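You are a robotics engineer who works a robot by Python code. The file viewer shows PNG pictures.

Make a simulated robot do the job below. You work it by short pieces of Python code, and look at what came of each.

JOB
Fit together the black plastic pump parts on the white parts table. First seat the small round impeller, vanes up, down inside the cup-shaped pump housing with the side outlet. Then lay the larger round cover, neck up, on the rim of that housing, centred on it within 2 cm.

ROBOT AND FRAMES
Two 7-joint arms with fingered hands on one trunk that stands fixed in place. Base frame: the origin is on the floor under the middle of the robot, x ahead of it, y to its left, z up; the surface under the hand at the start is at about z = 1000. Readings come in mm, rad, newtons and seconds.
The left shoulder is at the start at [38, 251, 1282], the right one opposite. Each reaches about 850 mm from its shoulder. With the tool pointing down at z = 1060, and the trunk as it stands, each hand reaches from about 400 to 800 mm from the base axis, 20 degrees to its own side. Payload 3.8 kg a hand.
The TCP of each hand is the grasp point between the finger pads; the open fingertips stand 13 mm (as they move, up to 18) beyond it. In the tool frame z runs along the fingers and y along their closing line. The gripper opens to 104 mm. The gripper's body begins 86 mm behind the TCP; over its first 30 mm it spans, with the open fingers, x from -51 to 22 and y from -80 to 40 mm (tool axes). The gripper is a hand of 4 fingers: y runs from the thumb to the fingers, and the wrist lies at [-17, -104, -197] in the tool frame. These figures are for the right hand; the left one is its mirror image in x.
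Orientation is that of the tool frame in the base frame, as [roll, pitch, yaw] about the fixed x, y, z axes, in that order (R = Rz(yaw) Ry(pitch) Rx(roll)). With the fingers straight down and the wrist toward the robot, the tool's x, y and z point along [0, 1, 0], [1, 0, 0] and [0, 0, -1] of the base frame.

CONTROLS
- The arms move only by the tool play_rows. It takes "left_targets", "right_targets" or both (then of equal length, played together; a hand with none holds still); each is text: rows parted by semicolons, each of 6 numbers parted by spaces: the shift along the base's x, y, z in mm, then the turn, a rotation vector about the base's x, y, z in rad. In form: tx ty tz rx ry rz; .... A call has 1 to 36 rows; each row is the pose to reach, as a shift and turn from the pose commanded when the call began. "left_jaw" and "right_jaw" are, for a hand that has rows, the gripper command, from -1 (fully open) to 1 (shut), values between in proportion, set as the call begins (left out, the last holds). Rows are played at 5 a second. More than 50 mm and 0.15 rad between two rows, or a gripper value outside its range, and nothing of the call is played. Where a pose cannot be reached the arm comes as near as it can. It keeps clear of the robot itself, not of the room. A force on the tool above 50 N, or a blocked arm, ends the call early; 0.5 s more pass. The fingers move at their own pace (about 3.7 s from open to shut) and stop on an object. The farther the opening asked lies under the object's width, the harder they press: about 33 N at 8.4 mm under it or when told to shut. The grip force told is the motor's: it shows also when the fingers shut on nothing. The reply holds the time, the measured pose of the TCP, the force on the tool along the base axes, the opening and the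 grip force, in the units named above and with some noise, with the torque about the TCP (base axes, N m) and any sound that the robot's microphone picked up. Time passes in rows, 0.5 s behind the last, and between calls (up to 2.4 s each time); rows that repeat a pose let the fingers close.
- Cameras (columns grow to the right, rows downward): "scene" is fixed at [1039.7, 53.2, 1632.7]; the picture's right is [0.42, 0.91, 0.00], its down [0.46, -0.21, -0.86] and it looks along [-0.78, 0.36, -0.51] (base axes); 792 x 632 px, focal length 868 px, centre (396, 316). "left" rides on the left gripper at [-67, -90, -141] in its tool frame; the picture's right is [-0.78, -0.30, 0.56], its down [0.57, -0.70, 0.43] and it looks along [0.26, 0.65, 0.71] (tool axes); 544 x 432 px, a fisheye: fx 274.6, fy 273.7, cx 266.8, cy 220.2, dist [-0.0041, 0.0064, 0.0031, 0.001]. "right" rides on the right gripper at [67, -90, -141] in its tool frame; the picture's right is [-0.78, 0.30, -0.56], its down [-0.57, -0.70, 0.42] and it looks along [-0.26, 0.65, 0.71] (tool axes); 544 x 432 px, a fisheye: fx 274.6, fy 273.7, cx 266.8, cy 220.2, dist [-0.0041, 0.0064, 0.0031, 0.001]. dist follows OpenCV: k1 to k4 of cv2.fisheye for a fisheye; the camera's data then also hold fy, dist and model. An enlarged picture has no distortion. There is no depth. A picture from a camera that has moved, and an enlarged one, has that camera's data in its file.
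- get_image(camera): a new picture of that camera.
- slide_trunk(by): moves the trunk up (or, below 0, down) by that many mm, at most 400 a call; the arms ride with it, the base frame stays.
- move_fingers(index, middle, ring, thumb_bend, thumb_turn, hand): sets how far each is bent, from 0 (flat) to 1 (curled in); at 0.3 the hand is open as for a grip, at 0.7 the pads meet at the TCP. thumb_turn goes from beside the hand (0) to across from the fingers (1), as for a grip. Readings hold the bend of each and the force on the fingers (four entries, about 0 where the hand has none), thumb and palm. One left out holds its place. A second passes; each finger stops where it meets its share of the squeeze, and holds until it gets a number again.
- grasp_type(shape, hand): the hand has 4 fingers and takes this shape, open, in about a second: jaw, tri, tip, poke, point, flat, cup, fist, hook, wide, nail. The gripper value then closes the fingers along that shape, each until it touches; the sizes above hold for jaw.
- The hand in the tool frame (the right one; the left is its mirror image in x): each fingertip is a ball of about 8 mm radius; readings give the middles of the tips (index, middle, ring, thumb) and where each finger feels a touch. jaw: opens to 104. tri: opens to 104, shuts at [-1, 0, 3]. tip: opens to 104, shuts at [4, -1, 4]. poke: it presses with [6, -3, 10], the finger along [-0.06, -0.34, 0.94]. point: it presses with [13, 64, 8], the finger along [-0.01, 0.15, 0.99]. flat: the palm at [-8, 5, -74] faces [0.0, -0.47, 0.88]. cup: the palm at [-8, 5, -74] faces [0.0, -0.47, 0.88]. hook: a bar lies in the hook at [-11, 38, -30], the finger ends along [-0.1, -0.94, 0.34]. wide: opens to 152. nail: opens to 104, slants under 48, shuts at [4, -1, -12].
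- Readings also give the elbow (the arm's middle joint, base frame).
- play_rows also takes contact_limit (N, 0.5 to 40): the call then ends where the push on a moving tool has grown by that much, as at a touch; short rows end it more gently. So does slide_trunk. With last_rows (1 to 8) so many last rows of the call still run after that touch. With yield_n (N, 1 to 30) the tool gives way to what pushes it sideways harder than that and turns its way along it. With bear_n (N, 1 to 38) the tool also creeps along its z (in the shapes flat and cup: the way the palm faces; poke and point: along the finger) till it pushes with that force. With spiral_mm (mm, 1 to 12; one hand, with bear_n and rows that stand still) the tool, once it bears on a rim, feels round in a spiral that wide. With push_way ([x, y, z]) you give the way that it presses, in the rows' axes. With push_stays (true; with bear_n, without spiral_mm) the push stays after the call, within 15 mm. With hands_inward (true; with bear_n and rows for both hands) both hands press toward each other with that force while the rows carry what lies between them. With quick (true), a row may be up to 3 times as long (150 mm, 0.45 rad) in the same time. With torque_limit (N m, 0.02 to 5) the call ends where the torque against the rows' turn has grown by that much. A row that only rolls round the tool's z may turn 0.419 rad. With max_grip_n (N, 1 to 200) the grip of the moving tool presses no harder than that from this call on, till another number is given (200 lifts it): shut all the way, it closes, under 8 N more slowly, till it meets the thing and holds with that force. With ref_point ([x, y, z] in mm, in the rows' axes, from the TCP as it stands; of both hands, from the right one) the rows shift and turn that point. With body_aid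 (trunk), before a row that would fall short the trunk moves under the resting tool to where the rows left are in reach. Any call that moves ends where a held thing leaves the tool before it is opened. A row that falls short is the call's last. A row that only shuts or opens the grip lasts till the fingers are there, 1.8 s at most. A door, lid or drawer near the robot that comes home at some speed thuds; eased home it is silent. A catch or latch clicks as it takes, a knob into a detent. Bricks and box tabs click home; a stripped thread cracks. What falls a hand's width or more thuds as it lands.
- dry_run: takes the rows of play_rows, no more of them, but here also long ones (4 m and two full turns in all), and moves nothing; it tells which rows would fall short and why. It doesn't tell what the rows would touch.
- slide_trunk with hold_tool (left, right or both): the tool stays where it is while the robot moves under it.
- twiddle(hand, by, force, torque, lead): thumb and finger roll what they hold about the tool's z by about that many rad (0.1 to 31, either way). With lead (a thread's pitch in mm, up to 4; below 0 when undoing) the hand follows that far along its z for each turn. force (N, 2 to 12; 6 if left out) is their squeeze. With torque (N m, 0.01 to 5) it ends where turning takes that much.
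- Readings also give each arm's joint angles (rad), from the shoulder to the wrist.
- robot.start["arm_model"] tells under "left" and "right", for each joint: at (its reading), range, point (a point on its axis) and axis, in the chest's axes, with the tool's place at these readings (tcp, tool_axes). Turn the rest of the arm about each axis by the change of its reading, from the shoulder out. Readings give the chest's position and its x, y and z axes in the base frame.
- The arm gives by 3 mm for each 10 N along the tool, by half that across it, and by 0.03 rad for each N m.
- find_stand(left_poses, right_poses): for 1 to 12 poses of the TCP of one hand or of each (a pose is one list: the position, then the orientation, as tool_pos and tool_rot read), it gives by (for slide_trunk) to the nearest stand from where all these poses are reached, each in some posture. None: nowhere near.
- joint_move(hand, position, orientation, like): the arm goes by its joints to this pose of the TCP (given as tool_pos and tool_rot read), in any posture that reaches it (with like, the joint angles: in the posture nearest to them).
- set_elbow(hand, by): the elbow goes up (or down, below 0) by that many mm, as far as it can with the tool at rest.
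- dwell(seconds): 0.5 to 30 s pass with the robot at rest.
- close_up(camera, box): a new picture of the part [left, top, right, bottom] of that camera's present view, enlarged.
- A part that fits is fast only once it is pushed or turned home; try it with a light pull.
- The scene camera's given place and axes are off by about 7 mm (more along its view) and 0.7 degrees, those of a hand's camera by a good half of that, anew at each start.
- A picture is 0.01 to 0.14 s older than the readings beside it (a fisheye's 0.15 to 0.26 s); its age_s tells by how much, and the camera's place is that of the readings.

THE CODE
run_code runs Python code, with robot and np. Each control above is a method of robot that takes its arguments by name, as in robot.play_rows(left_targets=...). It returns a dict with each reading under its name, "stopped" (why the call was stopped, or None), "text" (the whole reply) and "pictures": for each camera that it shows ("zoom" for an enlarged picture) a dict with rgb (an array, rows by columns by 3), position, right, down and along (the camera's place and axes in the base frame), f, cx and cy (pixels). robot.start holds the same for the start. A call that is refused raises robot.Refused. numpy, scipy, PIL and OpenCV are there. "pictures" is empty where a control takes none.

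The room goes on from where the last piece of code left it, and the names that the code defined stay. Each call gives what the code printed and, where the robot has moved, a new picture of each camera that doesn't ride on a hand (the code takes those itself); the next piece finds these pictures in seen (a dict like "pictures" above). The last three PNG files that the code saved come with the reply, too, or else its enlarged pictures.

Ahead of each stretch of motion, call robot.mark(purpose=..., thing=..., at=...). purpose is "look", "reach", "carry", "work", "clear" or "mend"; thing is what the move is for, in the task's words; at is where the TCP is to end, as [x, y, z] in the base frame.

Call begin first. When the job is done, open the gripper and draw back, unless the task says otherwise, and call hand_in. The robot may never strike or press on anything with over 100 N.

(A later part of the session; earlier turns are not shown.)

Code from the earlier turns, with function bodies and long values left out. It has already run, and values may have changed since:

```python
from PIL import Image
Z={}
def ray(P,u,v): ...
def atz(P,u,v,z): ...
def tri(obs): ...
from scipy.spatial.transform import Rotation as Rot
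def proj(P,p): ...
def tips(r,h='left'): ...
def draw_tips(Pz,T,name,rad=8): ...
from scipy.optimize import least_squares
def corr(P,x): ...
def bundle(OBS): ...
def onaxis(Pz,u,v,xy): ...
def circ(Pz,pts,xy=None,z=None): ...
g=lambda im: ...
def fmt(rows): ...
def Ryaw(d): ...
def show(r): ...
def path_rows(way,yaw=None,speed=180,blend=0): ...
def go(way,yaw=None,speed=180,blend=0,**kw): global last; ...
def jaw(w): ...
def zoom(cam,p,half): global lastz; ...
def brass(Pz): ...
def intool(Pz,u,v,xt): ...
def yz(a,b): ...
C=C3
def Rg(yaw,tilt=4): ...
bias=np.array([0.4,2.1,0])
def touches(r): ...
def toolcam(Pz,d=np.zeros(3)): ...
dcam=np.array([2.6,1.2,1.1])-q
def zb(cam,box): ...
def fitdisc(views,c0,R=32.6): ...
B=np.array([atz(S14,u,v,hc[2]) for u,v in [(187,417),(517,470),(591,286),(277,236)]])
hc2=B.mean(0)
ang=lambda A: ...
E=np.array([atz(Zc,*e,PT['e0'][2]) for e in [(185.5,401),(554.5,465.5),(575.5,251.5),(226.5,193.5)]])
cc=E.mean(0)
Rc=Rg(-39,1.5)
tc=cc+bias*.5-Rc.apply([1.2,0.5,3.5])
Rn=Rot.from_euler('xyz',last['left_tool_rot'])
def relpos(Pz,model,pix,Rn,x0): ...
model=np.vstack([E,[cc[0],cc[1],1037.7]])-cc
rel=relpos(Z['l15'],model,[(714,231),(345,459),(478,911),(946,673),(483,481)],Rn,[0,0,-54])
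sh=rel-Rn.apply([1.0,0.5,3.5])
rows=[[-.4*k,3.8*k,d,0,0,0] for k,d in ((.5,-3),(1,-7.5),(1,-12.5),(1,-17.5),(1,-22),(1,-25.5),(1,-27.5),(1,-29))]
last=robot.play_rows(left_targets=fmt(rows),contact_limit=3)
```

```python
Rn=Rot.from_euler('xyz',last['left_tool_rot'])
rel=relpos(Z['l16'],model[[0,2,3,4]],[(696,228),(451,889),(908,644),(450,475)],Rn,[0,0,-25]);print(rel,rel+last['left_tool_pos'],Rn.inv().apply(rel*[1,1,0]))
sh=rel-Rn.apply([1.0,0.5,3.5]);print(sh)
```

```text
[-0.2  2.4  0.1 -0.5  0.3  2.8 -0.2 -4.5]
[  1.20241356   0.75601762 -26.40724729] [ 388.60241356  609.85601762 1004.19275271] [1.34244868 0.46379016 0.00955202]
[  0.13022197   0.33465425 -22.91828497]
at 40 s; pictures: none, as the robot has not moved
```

```python
last=robot.play_rows(left_targets=fmt([[0,0,-1.2,0,0,0]]*5),left_jaw=1,max_grip_n=12);show(last);touches(last)
Z['l17']=zoom('left',cc+[0,0,15],90)
Image.fromarray(g(Z['l17']['rgb'])).resize((1088,1088),Image.LANCZOS).save('a.png')
```

```text
stopped None t 41.7
left_tool_pos: [387.3, 607.6, 1030.3]
left_tool_rot: [3.12, -0.001, 0.891]
left_contact_force: [0.0, 0.2, 0.9]
left_mean force: [0.0, -0.26, 0.18]
left_ft_torque: [0.02, -0.03, 0.0]
left_grip_width: 23.0
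left_finger_force: 12.1
left_shape: tri
left_bend: [0.62, 0.62, 0.97, 0.6, 1.0]
left_finger forces: [4.6, 5.0, 0.0, 0.0, 9.5, 0.1]
left_fingertips: [[-8.1, 18.5, 4.0], [11.4, 18.3, 3.8], [29.1, -7.4, -56.1], [0.0, -21.3, 2.7]]
left_touch: [[-5.8, 13.2, 4.5], [13.0, 13.4, 10.1], -, [-0.1, -16.0, 2.4]]
left_joint angles: [-0.494, 1.377, 0.588, 1.372, 1.979, -1.22, -1.087]
left_elbow: [34.9, 572.3, 1228.4]
left joints allow a turn about the tool's z of: [1.222, -4.189]
touch [ 394.   594.7 1026.1]
touch [ 406.1  609.2 1020.5]
touch [ 374.8  617.5 1027.6]
at 42 s; pictures: scene, a.png
```

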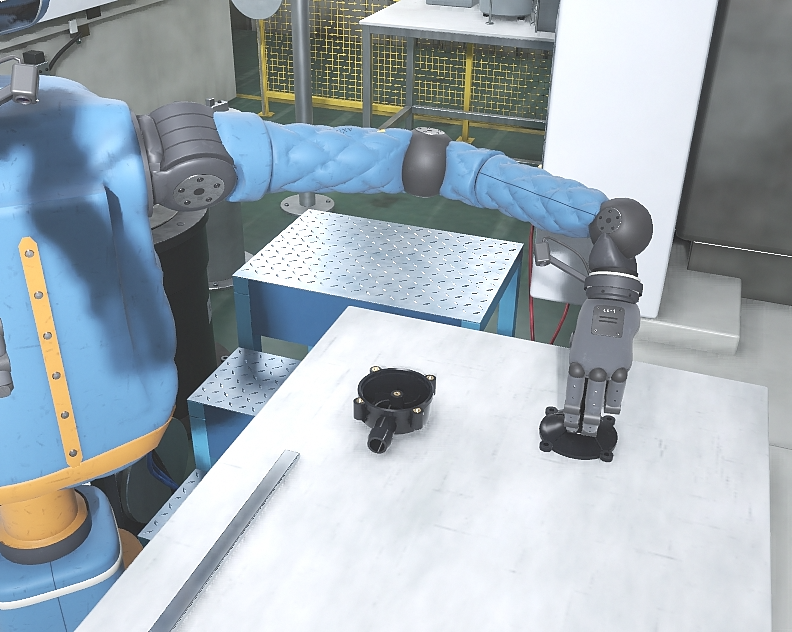

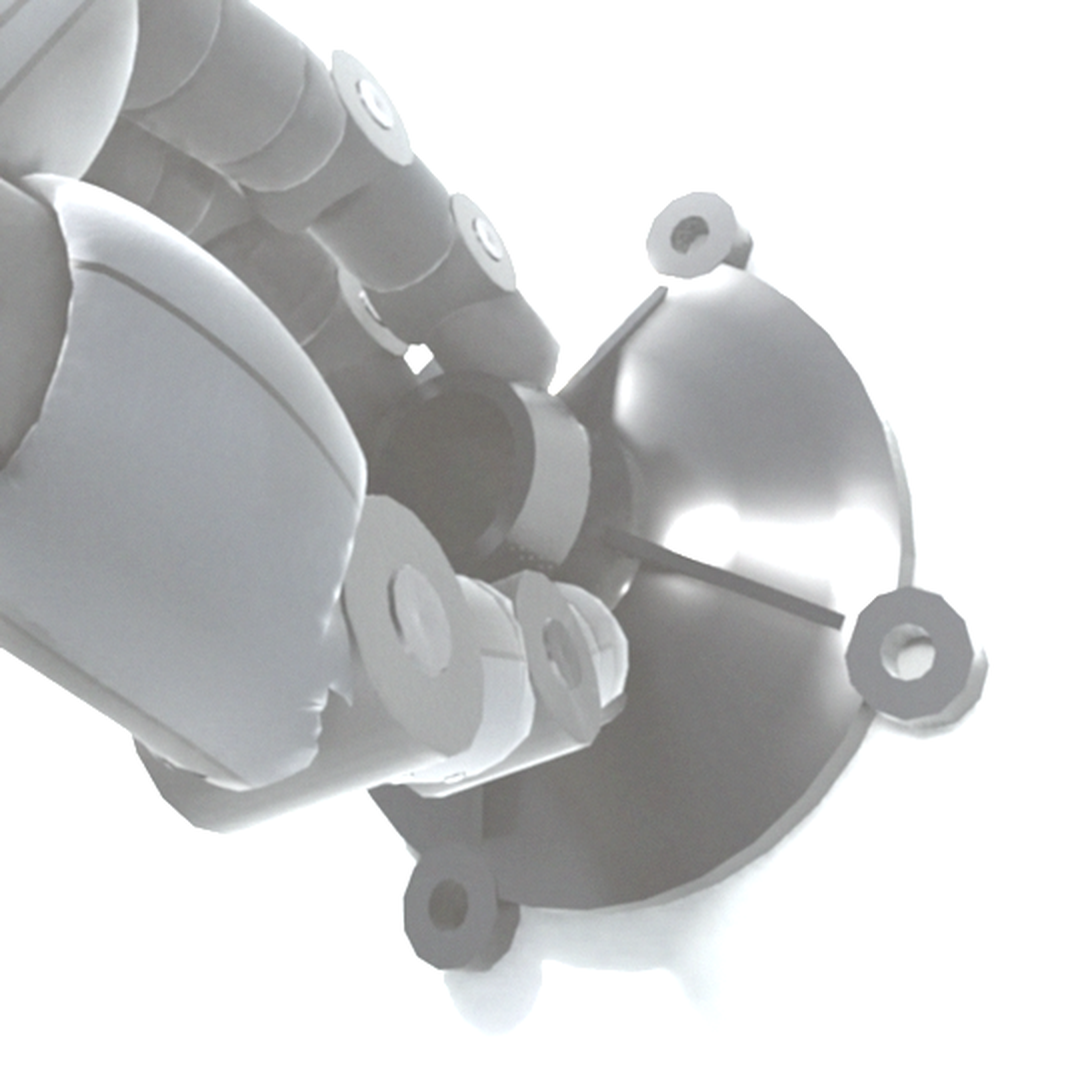

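```python
p=np.array(last['left_tool_pos'])
Rc2=Rg(-38.2,1.3)
tp=hc2-Rc2.apply([1.5,0,3.5]);tp[2]=1086
robot.mark(purpose='carry',thing='cover',at=[tp[0],tp[1],1072])
go([[p[0],p[1],1100],[tp[0]+4,tp[1]+6,1100],tp],yaw=Rc2,speed=70,blend=30);touches(last)
Z['l18']=zoom('left',hc2+[0,0,20],95);Z['s18']=zoom('scene',hc2+[0,0,10],58)
Image.fromarray(g(Z['l18']['rgb'])).resize((1088,1088),Image.LANCZOS).save('a.png');Image.fromarray(g(Z['s18']['rgb'])).save('b.png')
```

```text
stopped None t 46.2
left_tool_pos: [266.0, 421.7, 1086.0]
left_tool_rot: [3.117, 0.002, 0.907]
left_contact_force: [-0.1, 0.0, -0.7]
left_ft_torque: [0.01, -0.01, -0.01]
left_grip_width: 21.8
left_finger_force: 12.1
left_shape: tri
left_bend: [0.62, 0.63, 1.0, 0.61, 1.0]
left_finger forces: [5.4, 5.3, 0.1, 0.0, 10.6, 0.0]
left_fingertips: [[-8.1, 18.5, 4.0], [11.4, 18.3, 3.8], [29.8, -4.0, -64.0], [0.0, -21.3, 2.7]]
left_touch: [[-5.6, 13.1, 4.2], [10.8, 12.9, 5.4], -, [0.1, -15.1, 2.7]]
left_joint angles: [-0.623, 0.873, 1.101, 2.36, 1.662, -1.531, -0.412]
left_elbow: [-68.7, 516.8, 1129.4]
left joints allow a turn about the tool's z of: [3.142, -0.349]
touch [ 272.9  409.2 1082.1]
touch [ 282.9  422.2 1080.9]
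touch [ 254.2  431.  1082.9]
at 46 s; pictures: scene, a.png, b.png
```

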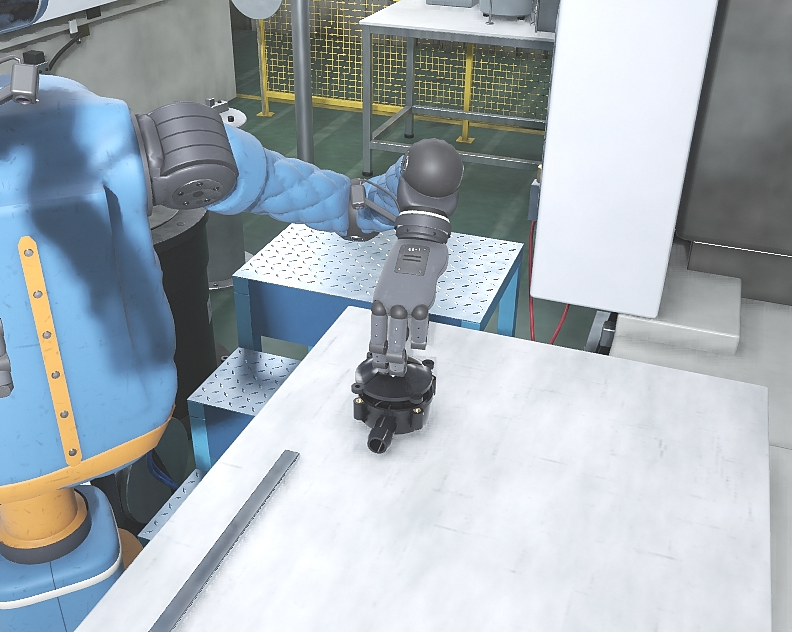

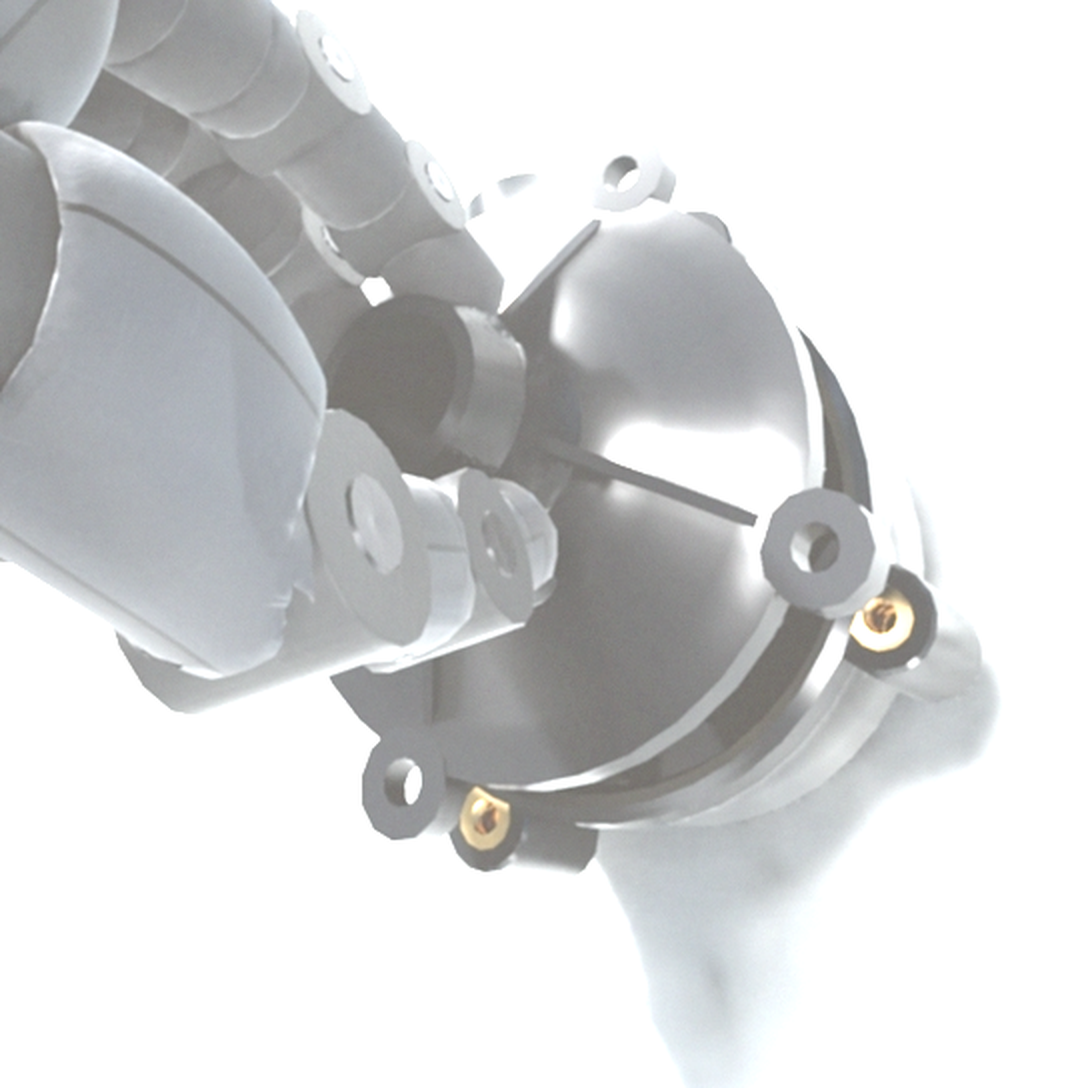

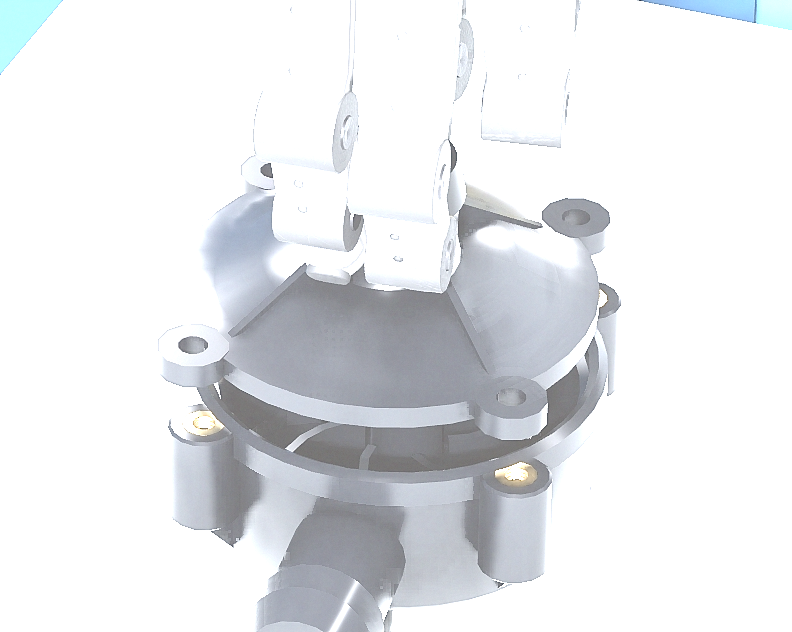

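```python
S18=corr(Z['s18'],C['s']);L18=corr(Z['l18'],C['l'])
print(proj(S18,B))
bs={2:(486/2,818/2),3:(881/2,618/2)}
sol=least_squares(lambda x:np.r_[np.concatenate([proj({**L18,'position':L18['position']+x},B[k])[0]-bs[k] for k in bs]),x*.2],np.zeros(3));print(sol.x,sol.fun)
L18['position']=L18['position']+sol.x
es=[(193,345),(511,397),(576,217),(271,170)];el={0:(621,174),2:(403,781),3:(815,546)}
for k in el: print(k,tri([(S18,*es[k]),(L18,el[k][0]/2,el[k][1]/2)])[0]-B[k])
def f(x):
    Q=Rot.from_rotvec(x[3:]).apply(B-hc2)+hc2+x[:3]
    return np.r_[(proj(S18,Q)-es).ravel(),np.concatenate([proj(L18,Q[k])[0]-np.array(el[k])/2 for k in el])]
s=least_squares(f,[0,0,20,0,0,0]);print(s.x,s.fun.round(1));fit=s.x
```

```text
[[203.02902098 422.97267441]
 [515.95051642 473.23218266]
 [586.11945588 298.76312792]
 [288.36879081 251.34862236]]
[-0.39928982  0.16377394  5.10853771] [-1.04071586 -1.67304018  0.90651218  1.4826319  -0.07985796  0.03275479  1.02170754]
0 [ 3.3567257  -3.46217991 23.3936702 ]
2 [ 0.44573442 -2.80987984 23.0936702 ]
3 [ 2.34559116 -4.4675079  24.4936702 ]
[ 1.91155922 -3.27125721 23.16808471 -0.00347337  0.03065655  0.02393338] [ 0.5  0.   1.6 -0.6  0.8  0.4  2.4 -1.4  0.7  1.1  1.6 -4.   2.8 -1.7]
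at 46 s; pictures: none, as the robot has not moved
```

```python
rv=np.array([0.002,-0.022,-0.022]);sh=np.array([-1.3,2.7,0])-np.cross(rv,[1,1,-28])
rows=[[sh[0]*k,sh[1]*k,d,*(rv*k)] for k,d in ((.5,-3),(1,-7),(1,-10.5),(1,-12.5),(1,-13.7),(1,-14.7),(1,-15.7),(1,-16.7),(1,-17.7),(1,-18.7),(1,-19.7),(1,-20.7))]
last=robot.play_rows(left_targets=fmt(rows),contact_limit=3);show(last)
Z['l19']=zoom('left',hc2+[0,0,10],95);Z['s19']=zoom('scene',hc2+[0,0,10],58)
Image.fromarray(g(Z['l19']['rgb'])).resize((1088,1088),Image.LANCZOS).save('a.png');Image.fromarray(g(Z['s19']['rgb'])).save('b.png')
```

```text
stopped stopped in row 11 (left hand): the force on the tool changed by as much as was asked; the commanded pose now lies on the row's line, as far along as the tool got t 49.0
left_tool_pos: [263.3, 426.2, 1069.0]
left_tool_rot: [3.102, -0.012, 0.89]
left_contact_force: [0.0, 0.9, 1.2]
left_ft_torque: [0.03, 0.0, 0.01]
left_grip_width: 21.9
left_finger_force: 11.9
left_shape: tri
left_bend: [0.62, 0.63, 1.0, 0.61, 1.0]
left_finger forces: [5.6, 5.6, 0.0, 0.0, 11.0, 0.1]
left_fingertips: [[-8.1, 18.5, 4.0], [11.2, 16.1, 3.4], [29.8, -4.0, -64.0], [0.0, -21.3, 2.7]]
left_touch: [[-5.9, 12.7, 4.7], [10.4, 13.1, 6.0], -, [-0.3, -15.0, 3.6]]
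left_joint angles: [-0.632, 0.819, 1.072, 2.351, 1.634, -1.51, -0.499]
left_elbow: [-78.5, 503.5, 1116.2]
left joints allow a turn about the tool's z of: [3.142, -0.349]
stopped in row 11 (left hand): the force on the tool changed by as much as was asked; the commanded pose now lies on the row's line, as far along as the tool got
at 49 s; pictures: scene, a.png, b.png
```

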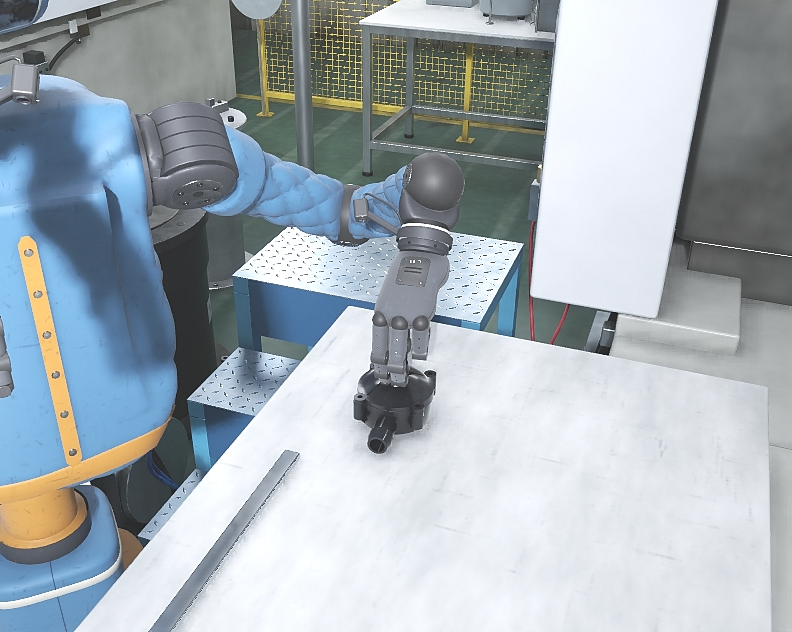

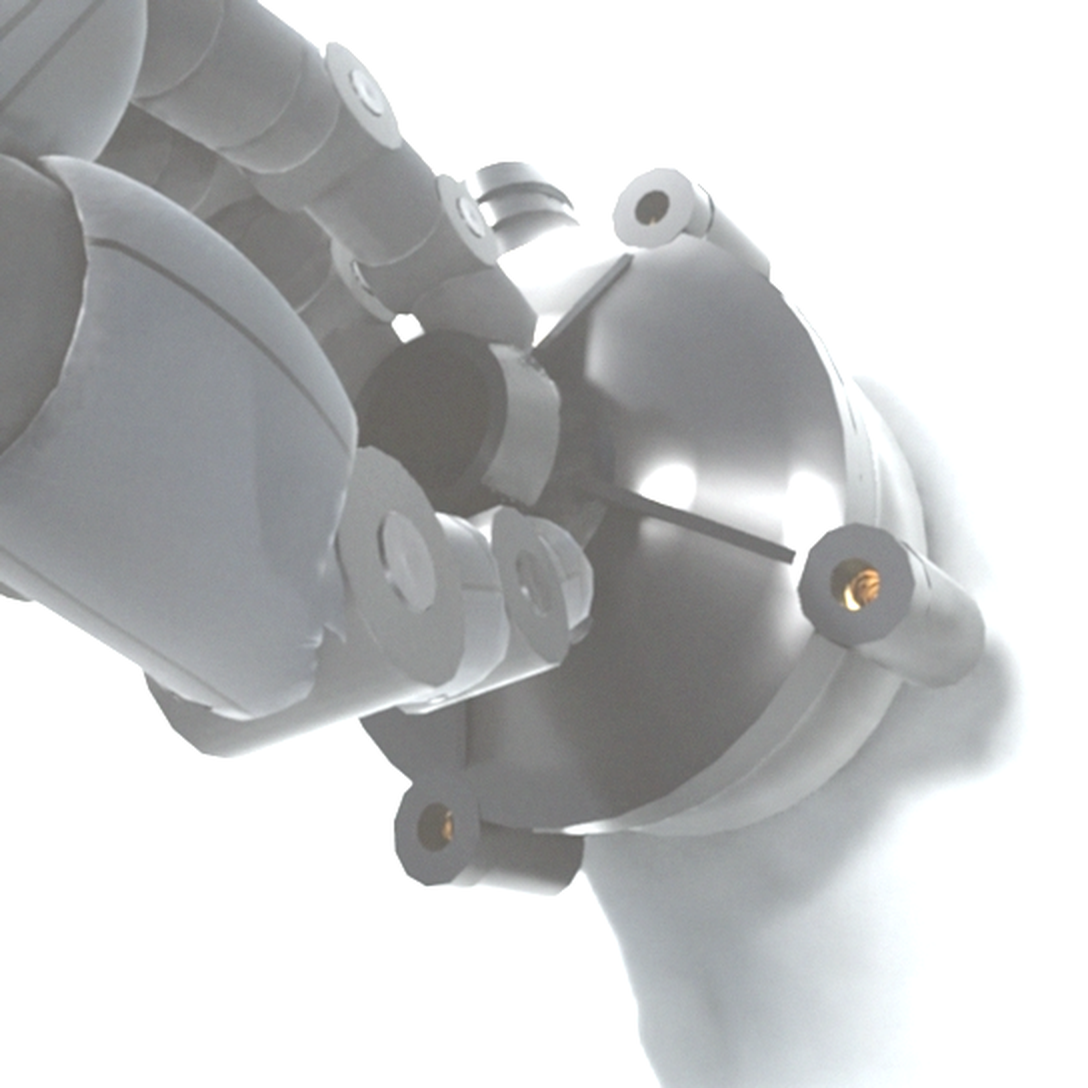

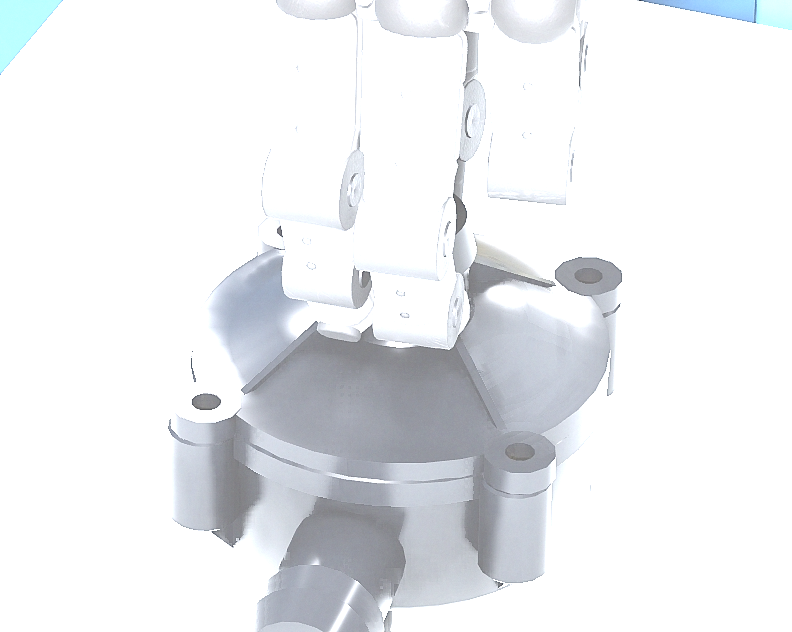

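```python
robot.mark(purpose='clear',thing='cover',at=[300,470,1210])
p=np.array(last['left_tool_pos'])
rows=[[0]*6]*4+path_rows([[p[0],p[1],1130],[300,470,1210]],None,110,25)
d=robot.dry_run(left_targets=fmt(rows));print(d['text'])
if d['text'].startswith('every'):
    last=robot.play_rows(left_targets=fmt(rows),left_jaw=-1);show(last)
Z['l20']=zoom('left',hc2+[0,0,10],55);Z['s20']=zoom('scene',hc2+[0,0,10],58)
Image.fromarray(g(Z['l20']['rgb'])).save('a.png');Image.fromarray(Z['s20']['rgb']).save('b.png')
Image.fromarray(robot.get_image(camera='right')['pictures']['right']['rgb']).save('c.png')
```

```text
every row is in reach
left fingertips at the last pose, as now bent (base frame): [[309.0, 452.0, 1206.0], [320.0, 467.0, 1207.0], [313.0, 496.0, 1273.0], [284.0, 482.0, 1205.0]]
stopped None t 53.6
left_tool_pos: [301.9, 468.7, 1210.2]
left_tool_rot: [3.102, -0.011, 0.889]
left_contact_force: [-0.2, 0.4, 0.0]
left_ft_torque: [0.03, 0.03, -0.01]
left_grip_width: 95.3
left_finger_force: 0.0
left_shape: tri
left_bend: [0.33, 0.3, 0.95, 0.35, 0.98]
left_finger forces: [0.0, 0.0, 0.0, 0.0, 0.0, 0.0]
left_fingertips: [[-11.8, 55.5, 4.2], [11.2, 59.6, 3.9], [30.1, -6.5, -53.7], [-0.1, -59.8, 1.0]]
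left_joint angles: [-0.485, 1.208, 1.255, 2.063, 1.885, -1.682, -0.361]
left_elbow: [-2.0, 559.3, 1203.5]
left joints allow a turn about the tool's z of: [1.396, -1.571]
at 54 s; pictures: scene, a.png, b.png, c.png
```

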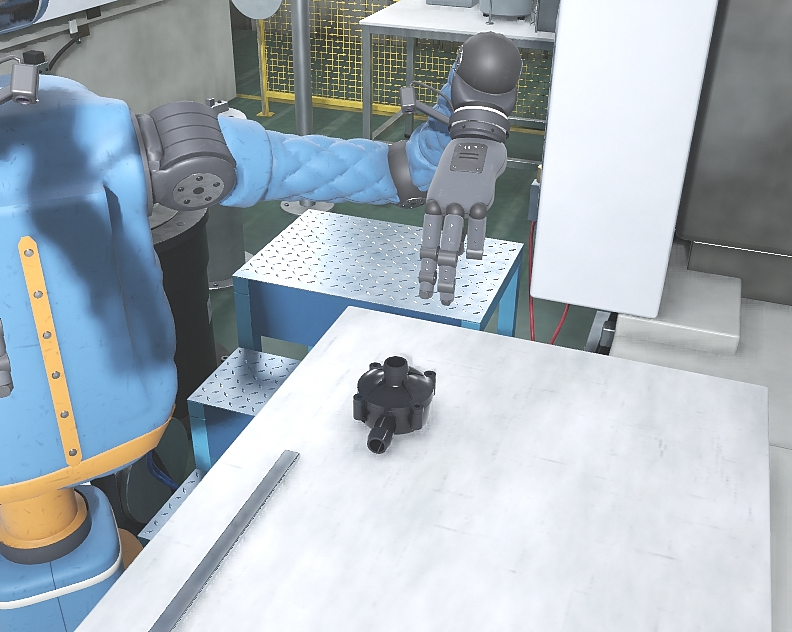

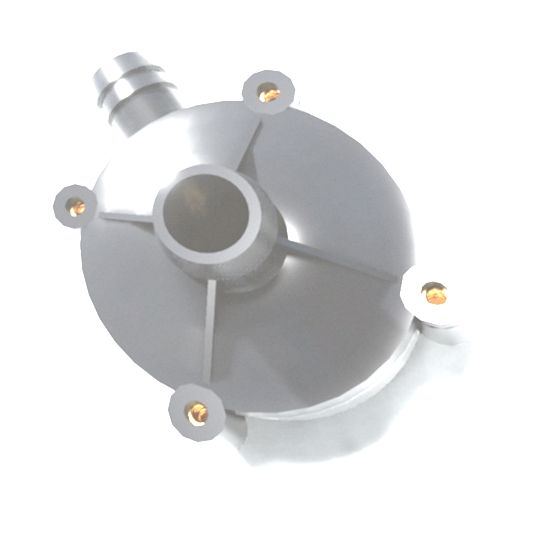

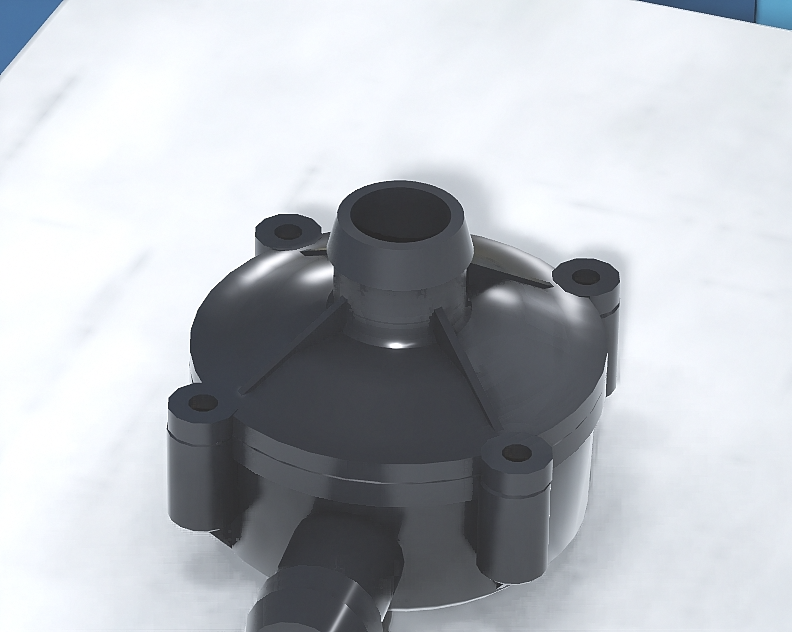

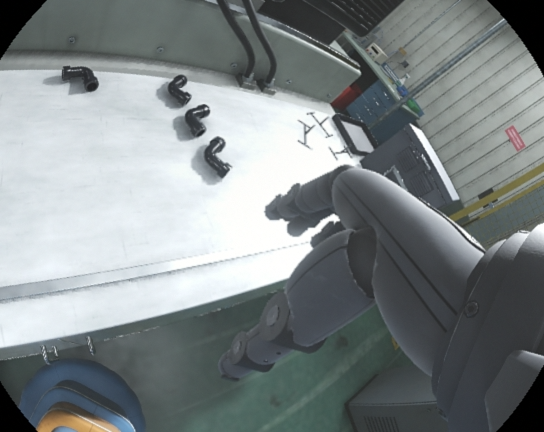

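Request:
hand_in()

```text
Handed in.
```

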